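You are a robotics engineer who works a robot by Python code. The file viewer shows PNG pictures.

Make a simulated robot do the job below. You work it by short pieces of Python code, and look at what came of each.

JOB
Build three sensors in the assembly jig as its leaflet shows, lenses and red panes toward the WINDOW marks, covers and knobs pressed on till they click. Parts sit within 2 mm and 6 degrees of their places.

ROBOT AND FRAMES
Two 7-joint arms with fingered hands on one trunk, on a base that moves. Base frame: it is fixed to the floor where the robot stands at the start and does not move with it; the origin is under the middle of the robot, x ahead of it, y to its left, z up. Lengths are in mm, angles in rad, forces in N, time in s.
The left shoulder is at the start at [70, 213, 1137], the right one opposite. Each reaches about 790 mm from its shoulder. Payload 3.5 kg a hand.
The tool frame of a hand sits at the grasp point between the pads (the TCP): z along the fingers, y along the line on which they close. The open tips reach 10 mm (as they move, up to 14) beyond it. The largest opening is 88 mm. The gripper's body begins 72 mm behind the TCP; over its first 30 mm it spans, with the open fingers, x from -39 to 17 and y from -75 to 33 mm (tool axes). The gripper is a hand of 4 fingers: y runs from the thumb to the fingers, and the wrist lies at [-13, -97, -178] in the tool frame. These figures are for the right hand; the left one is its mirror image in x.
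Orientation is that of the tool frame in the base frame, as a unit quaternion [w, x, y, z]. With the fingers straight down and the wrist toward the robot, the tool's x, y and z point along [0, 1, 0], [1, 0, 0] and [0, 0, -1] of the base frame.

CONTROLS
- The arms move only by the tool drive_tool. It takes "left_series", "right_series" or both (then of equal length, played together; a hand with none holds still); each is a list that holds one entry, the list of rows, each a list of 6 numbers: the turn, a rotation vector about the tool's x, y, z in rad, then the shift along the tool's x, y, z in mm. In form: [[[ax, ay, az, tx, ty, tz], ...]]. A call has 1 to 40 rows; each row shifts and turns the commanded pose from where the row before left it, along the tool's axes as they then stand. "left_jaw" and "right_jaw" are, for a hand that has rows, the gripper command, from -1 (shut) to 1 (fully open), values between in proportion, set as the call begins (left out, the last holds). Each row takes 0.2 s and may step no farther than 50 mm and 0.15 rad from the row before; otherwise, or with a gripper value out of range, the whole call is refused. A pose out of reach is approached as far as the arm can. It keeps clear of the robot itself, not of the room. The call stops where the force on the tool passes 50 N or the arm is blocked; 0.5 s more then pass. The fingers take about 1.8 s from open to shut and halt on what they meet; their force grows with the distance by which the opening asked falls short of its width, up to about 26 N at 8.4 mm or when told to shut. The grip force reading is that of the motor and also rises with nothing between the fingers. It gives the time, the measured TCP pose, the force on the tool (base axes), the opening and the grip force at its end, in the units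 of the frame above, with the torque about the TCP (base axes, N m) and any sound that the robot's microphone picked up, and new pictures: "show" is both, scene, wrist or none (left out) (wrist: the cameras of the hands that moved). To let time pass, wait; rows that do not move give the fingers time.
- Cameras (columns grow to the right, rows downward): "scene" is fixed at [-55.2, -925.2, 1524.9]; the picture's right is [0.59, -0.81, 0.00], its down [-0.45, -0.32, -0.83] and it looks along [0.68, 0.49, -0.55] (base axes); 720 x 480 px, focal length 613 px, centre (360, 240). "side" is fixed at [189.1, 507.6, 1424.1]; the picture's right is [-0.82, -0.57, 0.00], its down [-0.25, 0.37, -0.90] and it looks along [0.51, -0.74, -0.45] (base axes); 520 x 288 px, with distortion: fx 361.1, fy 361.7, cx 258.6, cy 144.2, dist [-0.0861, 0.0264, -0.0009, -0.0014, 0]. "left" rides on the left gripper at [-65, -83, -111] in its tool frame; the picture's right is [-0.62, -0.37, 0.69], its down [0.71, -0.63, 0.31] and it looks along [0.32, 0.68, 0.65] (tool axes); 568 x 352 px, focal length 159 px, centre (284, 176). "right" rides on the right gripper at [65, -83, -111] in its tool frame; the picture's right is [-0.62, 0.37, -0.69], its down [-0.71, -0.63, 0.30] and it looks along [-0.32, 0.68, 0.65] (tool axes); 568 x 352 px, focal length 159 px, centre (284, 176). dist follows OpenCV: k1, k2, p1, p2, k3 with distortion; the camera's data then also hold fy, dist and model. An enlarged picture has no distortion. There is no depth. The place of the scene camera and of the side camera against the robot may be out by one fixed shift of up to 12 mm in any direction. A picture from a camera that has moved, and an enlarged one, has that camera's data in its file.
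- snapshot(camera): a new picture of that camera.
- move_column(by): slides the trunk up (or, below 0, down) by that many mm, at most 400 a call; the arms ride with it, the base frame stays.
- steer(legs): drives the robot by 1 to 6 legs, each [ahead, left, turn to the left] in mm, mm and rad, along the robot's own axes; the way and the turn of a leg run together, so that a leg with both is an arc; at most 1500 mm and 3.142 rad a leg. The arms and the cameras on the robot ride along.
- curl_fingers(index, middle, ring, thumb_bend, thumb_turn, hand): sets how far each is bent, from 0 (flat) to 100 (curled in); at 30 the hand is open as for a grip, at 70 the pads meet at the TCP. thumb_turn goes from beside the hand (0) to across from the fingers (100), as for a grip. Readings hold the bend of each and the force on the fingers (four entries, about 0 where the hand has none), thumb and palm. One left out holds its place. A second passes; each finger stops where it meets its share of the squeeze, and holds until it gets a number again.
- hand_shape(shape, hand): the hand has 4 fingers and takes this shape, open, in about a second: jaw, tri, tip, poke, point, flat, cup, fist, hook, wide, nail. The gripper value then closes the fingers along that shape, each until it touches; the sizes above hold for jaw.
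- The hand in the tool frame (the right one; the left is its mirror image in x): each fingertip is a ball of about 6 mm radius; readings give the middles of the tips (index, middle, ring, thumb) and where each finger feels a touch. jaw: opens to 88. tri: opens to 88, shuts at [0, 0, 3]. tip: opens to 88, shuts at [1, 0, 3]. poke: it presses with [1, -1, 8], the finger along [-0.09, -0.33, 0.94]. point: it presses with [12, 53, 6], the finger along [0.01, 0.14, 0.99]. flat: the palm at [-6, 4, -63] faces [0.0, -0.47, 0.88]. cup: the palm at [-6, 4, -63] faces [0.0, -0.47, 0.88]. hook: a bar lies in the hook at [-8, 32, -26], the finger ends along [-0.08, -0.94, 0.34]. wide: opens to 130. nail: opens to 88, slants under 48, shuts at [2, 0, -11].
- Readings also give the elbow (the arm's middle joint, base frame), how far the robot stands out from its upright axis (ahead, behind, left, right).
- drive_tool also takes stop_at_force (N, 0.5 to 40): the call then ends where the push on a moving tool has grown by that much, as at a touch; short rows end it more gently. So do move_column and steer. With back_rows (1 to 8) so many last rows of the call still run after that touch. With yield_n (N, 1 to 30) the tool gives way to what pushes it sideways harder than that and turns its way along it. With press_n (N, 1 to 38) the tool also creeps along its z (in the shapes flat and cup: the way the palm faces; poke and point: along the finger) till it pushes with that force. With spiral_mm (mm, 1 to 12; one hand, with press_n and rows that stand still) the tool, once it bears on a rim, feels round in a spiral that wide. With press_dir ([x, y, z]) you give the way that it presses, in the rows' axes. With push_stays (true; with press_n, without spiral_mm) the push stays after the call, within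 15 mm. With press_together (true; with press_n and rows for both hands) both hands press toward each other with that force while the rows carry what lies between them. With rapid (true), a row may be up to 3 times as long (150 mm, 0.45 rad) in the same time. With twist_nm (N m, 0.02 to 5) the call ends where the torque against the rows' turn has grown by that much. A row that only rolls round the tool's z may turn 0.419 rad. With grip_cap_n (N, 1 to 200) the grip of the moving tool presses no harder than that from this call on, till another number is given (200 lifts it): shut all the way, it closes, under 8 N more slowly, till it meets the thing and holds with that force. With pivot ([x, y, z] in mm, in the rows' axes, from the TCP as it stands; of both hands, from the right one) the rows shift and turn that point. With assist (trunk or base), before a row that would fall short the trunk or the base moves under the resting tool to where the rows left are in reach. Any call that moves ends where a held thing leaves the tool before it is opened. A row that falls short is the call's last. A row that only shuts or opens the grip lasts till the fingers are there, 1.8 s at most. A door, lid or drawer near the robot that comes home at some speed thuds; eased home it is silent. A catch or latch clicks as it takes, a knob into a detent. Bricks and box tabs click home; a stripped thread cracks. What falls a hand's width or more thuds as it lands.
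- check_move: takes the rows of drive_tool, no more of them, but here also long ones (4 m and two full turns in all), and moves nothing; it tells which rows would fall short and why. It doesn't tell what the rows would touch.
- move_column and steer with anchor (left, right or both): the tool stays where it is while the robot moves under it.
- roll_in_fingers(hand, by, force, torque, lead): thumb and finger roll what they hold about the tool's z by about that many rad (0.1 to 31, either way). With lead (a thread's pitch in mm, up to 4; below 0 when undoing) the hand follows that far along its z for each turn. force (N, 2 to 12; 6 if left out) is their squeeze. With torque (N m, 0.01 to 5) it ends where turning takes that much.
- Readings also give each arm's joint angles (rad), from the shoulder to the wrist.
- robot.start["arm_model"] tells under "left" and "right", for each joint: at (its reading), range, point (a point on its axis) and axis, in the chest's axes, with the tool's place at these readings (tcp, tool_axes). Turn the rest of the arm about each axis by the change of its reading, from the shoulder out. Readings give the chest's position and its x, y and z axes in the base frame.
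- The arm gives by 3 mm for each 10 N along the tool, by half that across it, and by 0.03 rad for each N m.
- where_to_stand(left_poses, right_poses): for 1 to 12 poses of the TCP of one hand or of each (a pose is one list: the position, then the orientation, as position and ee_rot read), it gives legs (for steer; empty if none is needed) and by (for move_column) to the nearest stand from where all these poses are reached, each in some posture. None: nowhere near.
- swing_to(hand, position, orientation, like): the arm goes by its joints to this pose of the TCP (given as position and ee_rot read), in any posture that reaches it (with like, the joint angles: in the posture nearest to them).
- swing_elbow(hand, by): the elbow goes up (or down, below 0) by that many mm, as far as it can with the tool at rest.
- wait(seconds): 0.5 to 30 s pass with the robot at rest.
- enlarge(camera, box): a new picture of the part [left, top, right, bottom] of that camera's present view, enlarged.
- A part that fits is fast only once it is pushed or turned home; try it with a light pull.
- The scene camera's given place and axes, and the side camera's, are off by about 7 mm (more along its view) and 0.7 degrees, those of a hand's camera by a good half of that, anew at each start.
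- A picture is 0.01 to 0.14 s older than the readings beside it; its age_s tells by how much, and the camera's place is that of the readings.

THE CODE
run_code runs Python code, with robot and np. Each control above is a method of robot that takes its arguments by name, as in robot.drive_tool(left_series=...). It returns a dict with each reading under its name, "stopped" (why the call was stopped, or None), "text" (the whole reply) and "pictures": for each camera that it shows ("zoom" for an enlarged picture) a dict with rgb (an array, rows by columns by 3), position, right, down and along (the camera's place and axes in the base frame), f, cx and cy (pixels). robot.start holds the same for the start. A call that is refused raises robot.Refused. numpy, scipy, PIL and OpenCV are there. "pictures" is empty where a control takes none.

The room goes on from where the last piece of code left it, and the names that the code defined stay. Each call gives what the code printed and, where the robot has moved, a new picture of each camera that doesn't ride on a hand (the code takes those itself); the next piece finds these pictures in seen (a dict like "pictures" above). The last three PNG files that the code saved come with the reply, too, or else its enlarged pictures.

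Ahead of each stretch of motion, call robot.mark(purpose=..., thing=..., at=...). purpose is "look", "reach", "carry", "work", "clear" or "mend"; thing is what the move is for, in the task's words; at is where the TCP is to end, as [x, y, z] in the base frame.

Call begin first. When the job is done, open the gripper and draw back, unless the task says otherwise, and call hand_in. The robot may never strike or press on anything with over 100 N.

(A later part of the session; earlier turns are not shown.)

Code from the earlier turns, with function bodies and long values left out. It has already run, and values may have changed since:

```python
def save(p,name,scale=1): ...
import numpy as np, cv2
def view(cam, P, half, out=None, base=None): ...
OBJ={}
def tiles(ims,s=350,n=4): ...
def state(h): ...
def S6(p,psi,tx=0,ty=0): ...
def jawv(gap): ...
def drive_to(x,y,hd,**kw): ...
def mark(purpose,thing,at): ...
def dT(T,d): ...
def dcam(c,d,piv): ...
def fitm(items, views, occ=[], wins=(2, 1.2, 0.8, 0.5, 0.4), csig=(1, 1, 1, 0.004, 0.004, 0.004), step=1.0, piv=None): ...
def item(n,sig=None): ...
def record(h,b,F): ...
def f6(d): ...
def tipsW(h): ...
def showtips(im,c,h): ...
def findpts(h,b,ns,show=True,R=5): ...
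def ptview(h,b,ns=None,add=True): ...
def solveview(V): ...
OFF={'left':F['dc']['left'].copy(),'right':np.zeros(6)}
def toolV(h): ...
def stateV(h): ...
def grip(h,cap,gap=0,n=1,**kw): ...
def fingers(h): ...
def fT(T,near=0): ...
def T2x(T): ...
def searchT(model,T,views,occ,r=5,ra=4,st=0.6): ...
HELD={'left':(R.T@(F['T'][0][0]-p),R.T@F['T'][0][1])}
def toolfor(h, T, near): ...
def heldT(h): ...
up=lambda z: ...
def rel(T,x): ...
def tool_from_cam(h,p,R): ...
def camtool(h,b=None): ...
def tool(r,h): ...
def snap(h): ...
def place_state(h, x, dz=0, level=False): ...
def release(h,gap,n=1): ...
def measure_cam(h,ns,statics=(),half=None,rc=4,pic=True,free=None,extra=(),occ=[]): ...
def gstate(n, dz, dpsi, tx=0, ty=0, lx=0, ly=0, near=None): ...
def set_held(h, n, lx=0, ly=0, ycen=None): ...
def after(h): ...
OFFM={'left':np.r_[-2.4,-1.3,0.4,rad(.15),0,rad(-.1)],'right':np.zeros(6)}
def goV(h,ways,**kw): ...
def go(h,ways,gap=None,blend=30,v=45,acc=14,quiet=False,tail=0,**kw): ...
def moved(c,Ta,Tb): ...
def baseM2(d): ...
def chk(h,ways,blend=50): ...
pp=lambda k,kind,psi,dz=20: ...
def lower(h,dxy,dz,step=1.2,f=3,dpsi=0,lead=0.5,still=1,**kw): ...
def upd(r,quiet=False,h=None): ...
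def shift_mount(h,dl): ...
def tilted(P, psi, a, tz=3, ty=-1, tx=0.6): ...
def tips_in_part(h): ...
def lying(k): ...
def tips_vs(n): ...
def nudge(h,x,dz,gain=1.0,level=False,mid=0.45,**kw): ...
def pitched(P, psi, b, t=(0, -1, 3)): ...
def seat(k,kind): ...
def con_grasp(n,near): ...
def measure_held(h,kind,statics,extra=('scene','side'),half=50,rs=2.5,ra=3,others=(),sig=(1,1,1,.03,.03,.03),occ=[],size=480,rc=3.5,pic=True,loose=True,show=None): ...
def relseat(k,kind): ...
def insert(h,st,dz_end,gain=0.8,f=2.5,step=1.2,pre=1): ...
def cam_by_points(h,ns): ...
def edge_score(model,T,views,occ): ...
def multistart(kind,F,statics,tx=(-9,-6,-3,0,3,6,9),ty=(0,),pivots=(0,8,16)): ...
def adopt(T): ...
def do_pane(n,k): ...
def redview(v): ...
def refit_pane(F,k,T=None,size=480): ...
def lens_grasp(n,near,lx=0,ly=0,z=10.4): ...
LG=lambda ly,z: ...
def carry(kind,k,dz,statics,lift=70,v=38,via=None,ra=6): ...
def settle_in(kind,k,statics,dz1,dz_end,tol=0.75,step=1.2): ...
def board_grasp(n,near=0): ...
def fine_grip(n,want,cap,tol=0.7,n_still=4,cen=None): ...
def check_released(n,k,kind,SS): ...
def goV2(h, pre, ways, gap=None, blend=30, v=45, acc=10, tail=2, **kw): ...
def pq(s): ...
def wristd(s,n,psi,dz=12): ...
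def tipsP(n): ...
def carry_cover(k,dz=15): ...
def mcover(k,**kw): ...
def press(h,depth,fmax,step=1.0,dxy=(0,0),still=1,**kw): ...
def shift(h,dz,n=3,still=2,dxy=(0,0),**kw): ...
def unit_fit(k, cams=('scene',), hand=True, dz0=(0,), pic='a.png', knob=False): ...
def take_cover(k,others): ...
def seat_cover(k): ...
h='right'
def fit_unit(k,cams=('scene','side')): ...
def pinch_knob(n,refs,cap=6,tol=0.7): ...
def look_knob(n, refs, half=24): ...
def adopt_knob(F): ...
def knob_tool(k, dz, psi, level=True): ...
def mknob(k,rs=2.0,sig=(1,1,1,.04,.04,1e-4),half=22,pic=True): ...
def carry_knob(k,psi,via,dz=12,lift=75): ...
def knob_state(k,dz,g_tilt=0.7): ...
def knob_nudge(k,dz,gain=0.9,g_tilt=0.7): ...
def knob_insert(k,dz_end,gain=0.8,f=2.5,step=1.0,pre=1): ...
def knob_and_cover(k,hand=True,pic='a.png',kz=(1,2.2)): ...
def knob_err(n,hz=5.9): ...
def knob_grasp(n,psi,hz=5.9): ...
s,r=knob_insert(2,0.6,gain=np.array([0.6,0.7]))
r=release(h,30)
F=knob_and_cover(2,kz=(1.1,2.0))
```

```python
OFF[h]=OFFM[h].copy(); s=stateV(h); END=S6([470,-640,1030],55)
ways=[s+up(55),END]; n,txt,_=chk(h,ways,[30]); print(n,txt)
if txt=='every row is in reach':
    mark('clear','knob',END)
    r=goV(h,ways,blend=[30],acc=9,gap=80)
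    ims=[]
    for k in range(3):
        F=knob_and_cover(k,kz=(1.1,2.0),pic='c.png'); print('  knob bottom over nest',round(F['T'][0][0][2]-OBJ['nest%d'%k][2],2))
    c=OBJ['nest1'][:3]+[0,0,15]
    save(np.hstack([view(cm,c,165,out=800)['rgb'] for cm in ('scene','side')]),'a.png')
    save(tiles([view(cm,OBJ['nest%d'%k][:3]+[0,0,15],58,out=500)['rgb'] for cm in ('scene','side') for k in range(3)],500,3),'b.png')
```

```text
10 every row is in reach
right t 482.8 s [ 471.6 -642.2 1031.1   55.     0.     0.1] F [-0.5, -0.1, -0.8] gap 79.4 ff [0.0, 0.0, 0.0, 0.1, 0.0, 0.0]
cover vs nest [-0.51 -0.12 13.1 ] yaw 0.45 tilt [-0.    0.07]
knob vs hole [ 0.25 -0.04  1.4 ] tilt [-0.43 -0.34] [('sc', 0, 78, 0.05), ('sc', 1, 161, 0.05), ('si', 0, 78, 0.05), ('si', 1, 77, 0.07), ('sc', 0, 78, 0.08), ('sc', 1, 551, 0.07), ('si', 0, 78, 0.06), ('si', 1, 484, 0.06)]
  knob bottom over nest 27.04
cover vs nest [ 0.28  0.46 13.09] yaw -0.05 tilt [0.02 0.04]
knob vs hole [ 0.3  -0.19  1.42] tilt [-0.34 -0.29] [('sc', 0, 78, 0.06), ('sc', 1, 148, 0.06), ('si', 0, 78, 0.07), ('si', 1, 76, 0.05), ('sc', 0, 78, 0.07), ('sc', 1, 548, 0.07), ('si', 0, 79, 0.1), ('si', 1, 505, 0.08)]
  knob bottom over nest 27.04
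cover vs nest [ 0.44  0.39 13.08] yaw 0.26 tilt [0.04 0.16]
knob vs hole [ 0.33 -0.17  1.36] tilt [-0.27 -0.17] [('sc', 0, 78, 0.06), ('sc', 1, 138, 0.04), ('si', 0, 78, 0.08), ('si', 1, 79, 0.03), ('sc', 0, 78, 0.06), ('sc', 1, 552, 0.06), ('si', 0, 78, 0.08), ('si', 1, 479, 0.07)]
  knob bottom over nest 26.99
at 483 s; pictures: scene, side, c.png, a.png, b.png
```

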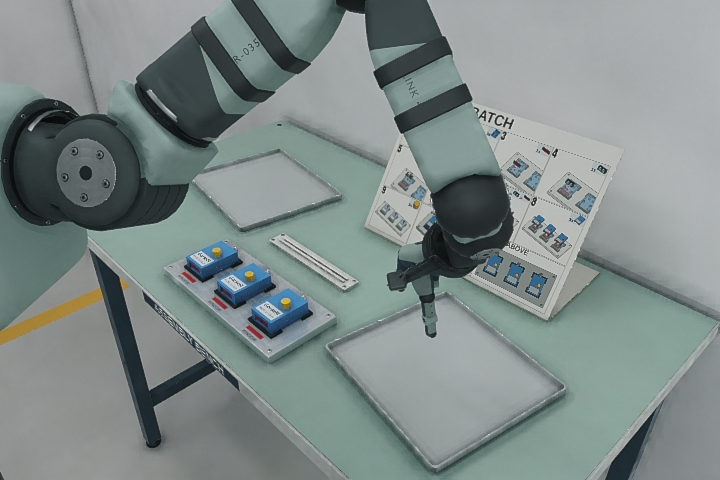

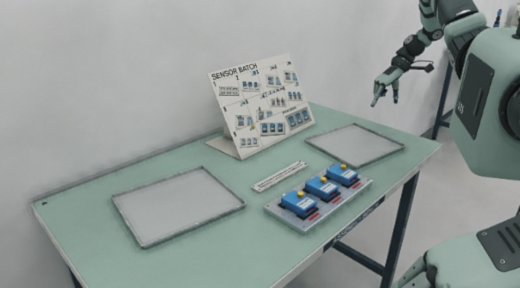

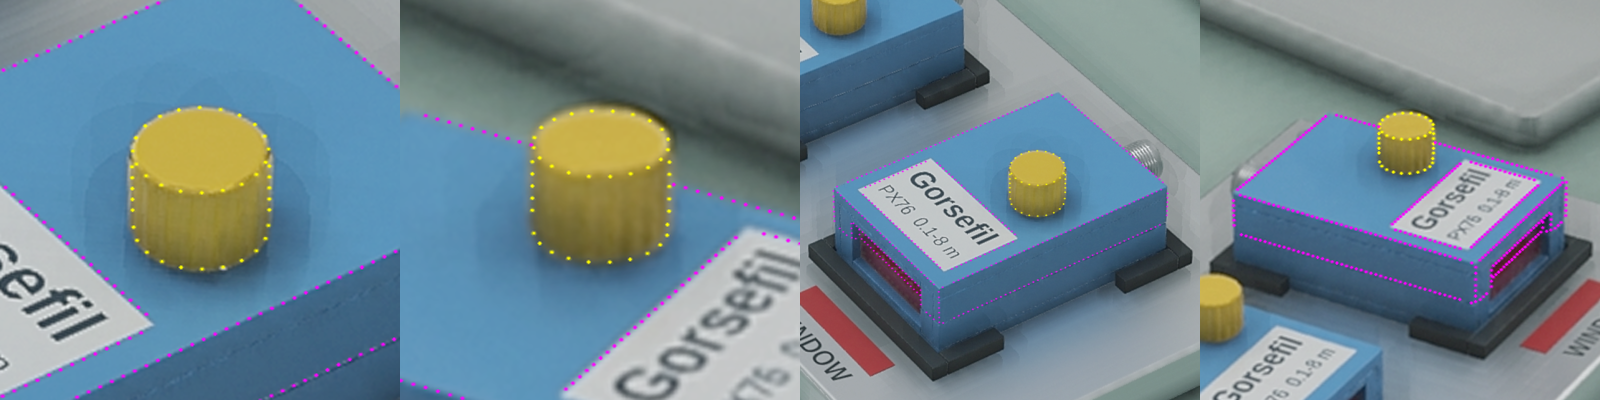

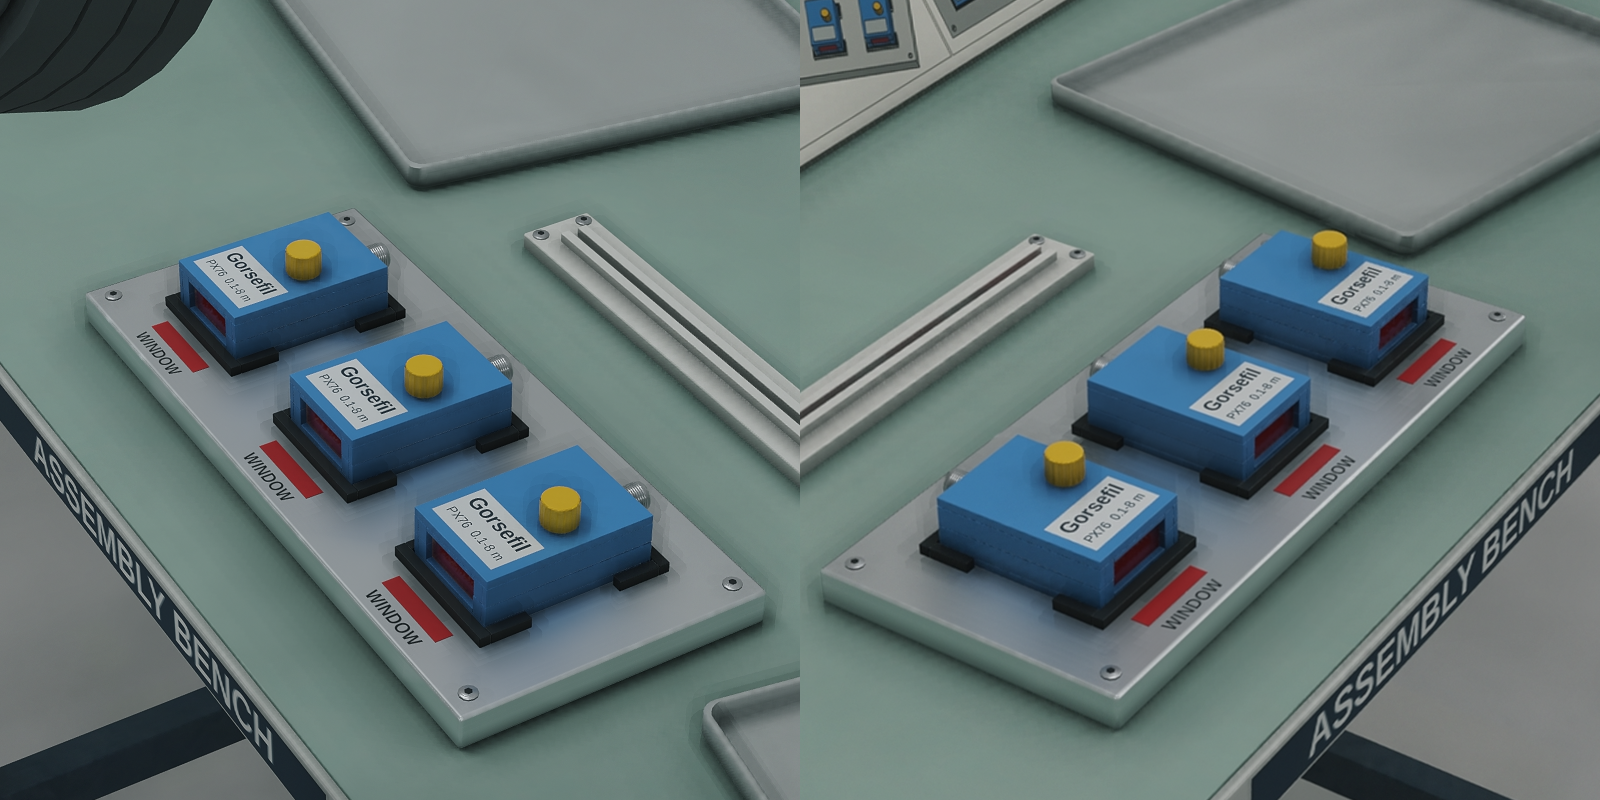

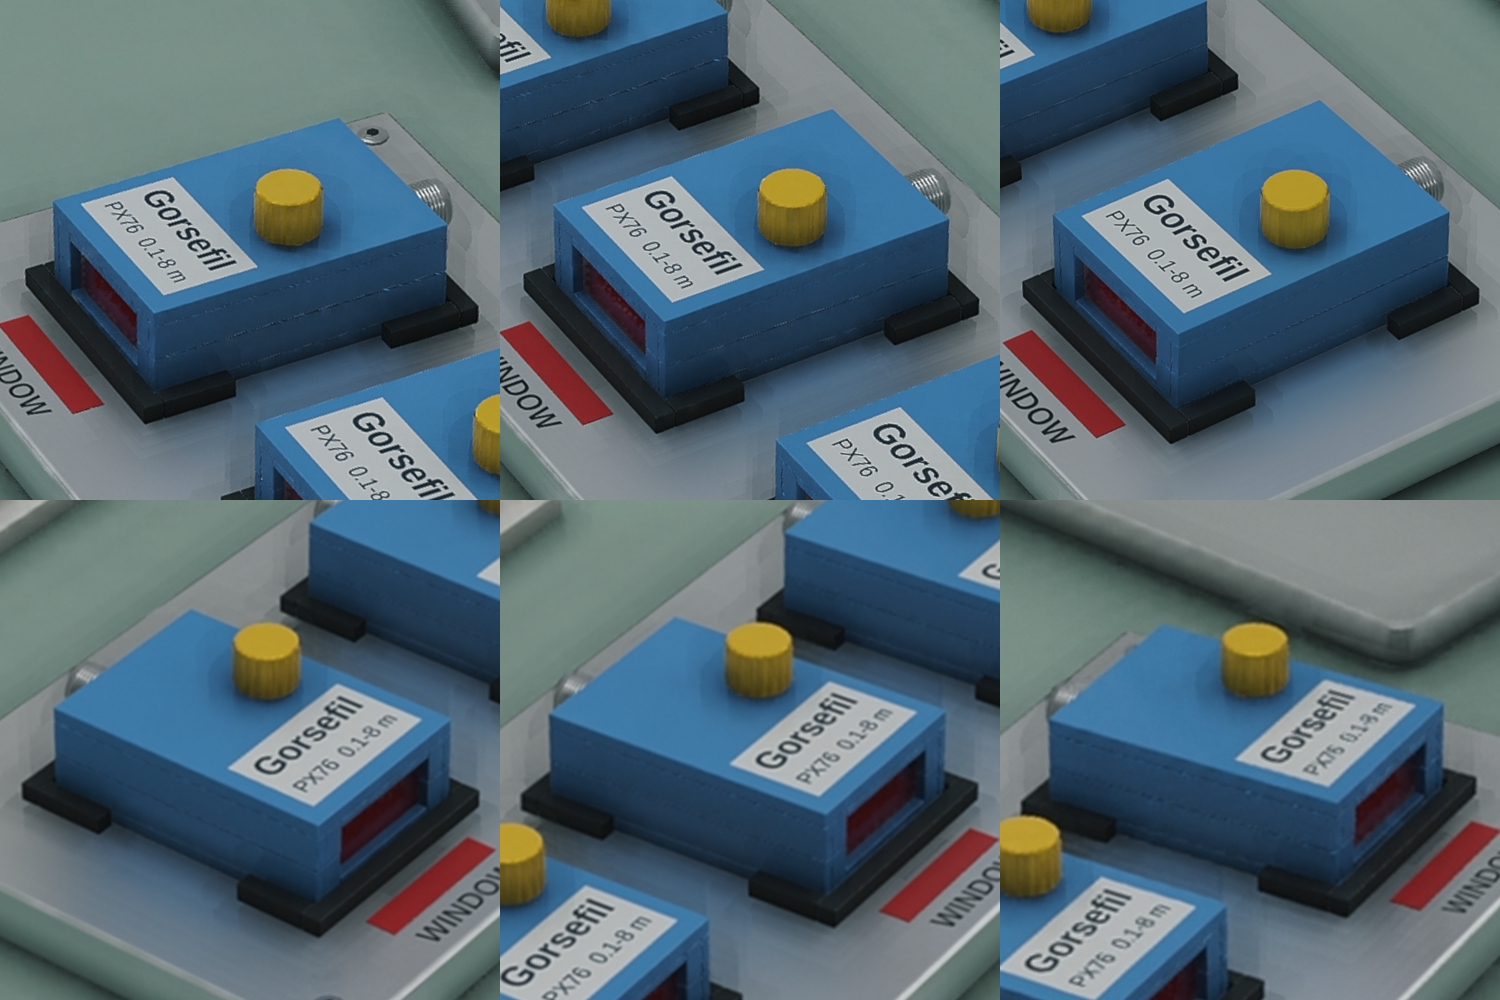

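Request:
hand_in()

```text
Handed in.
```

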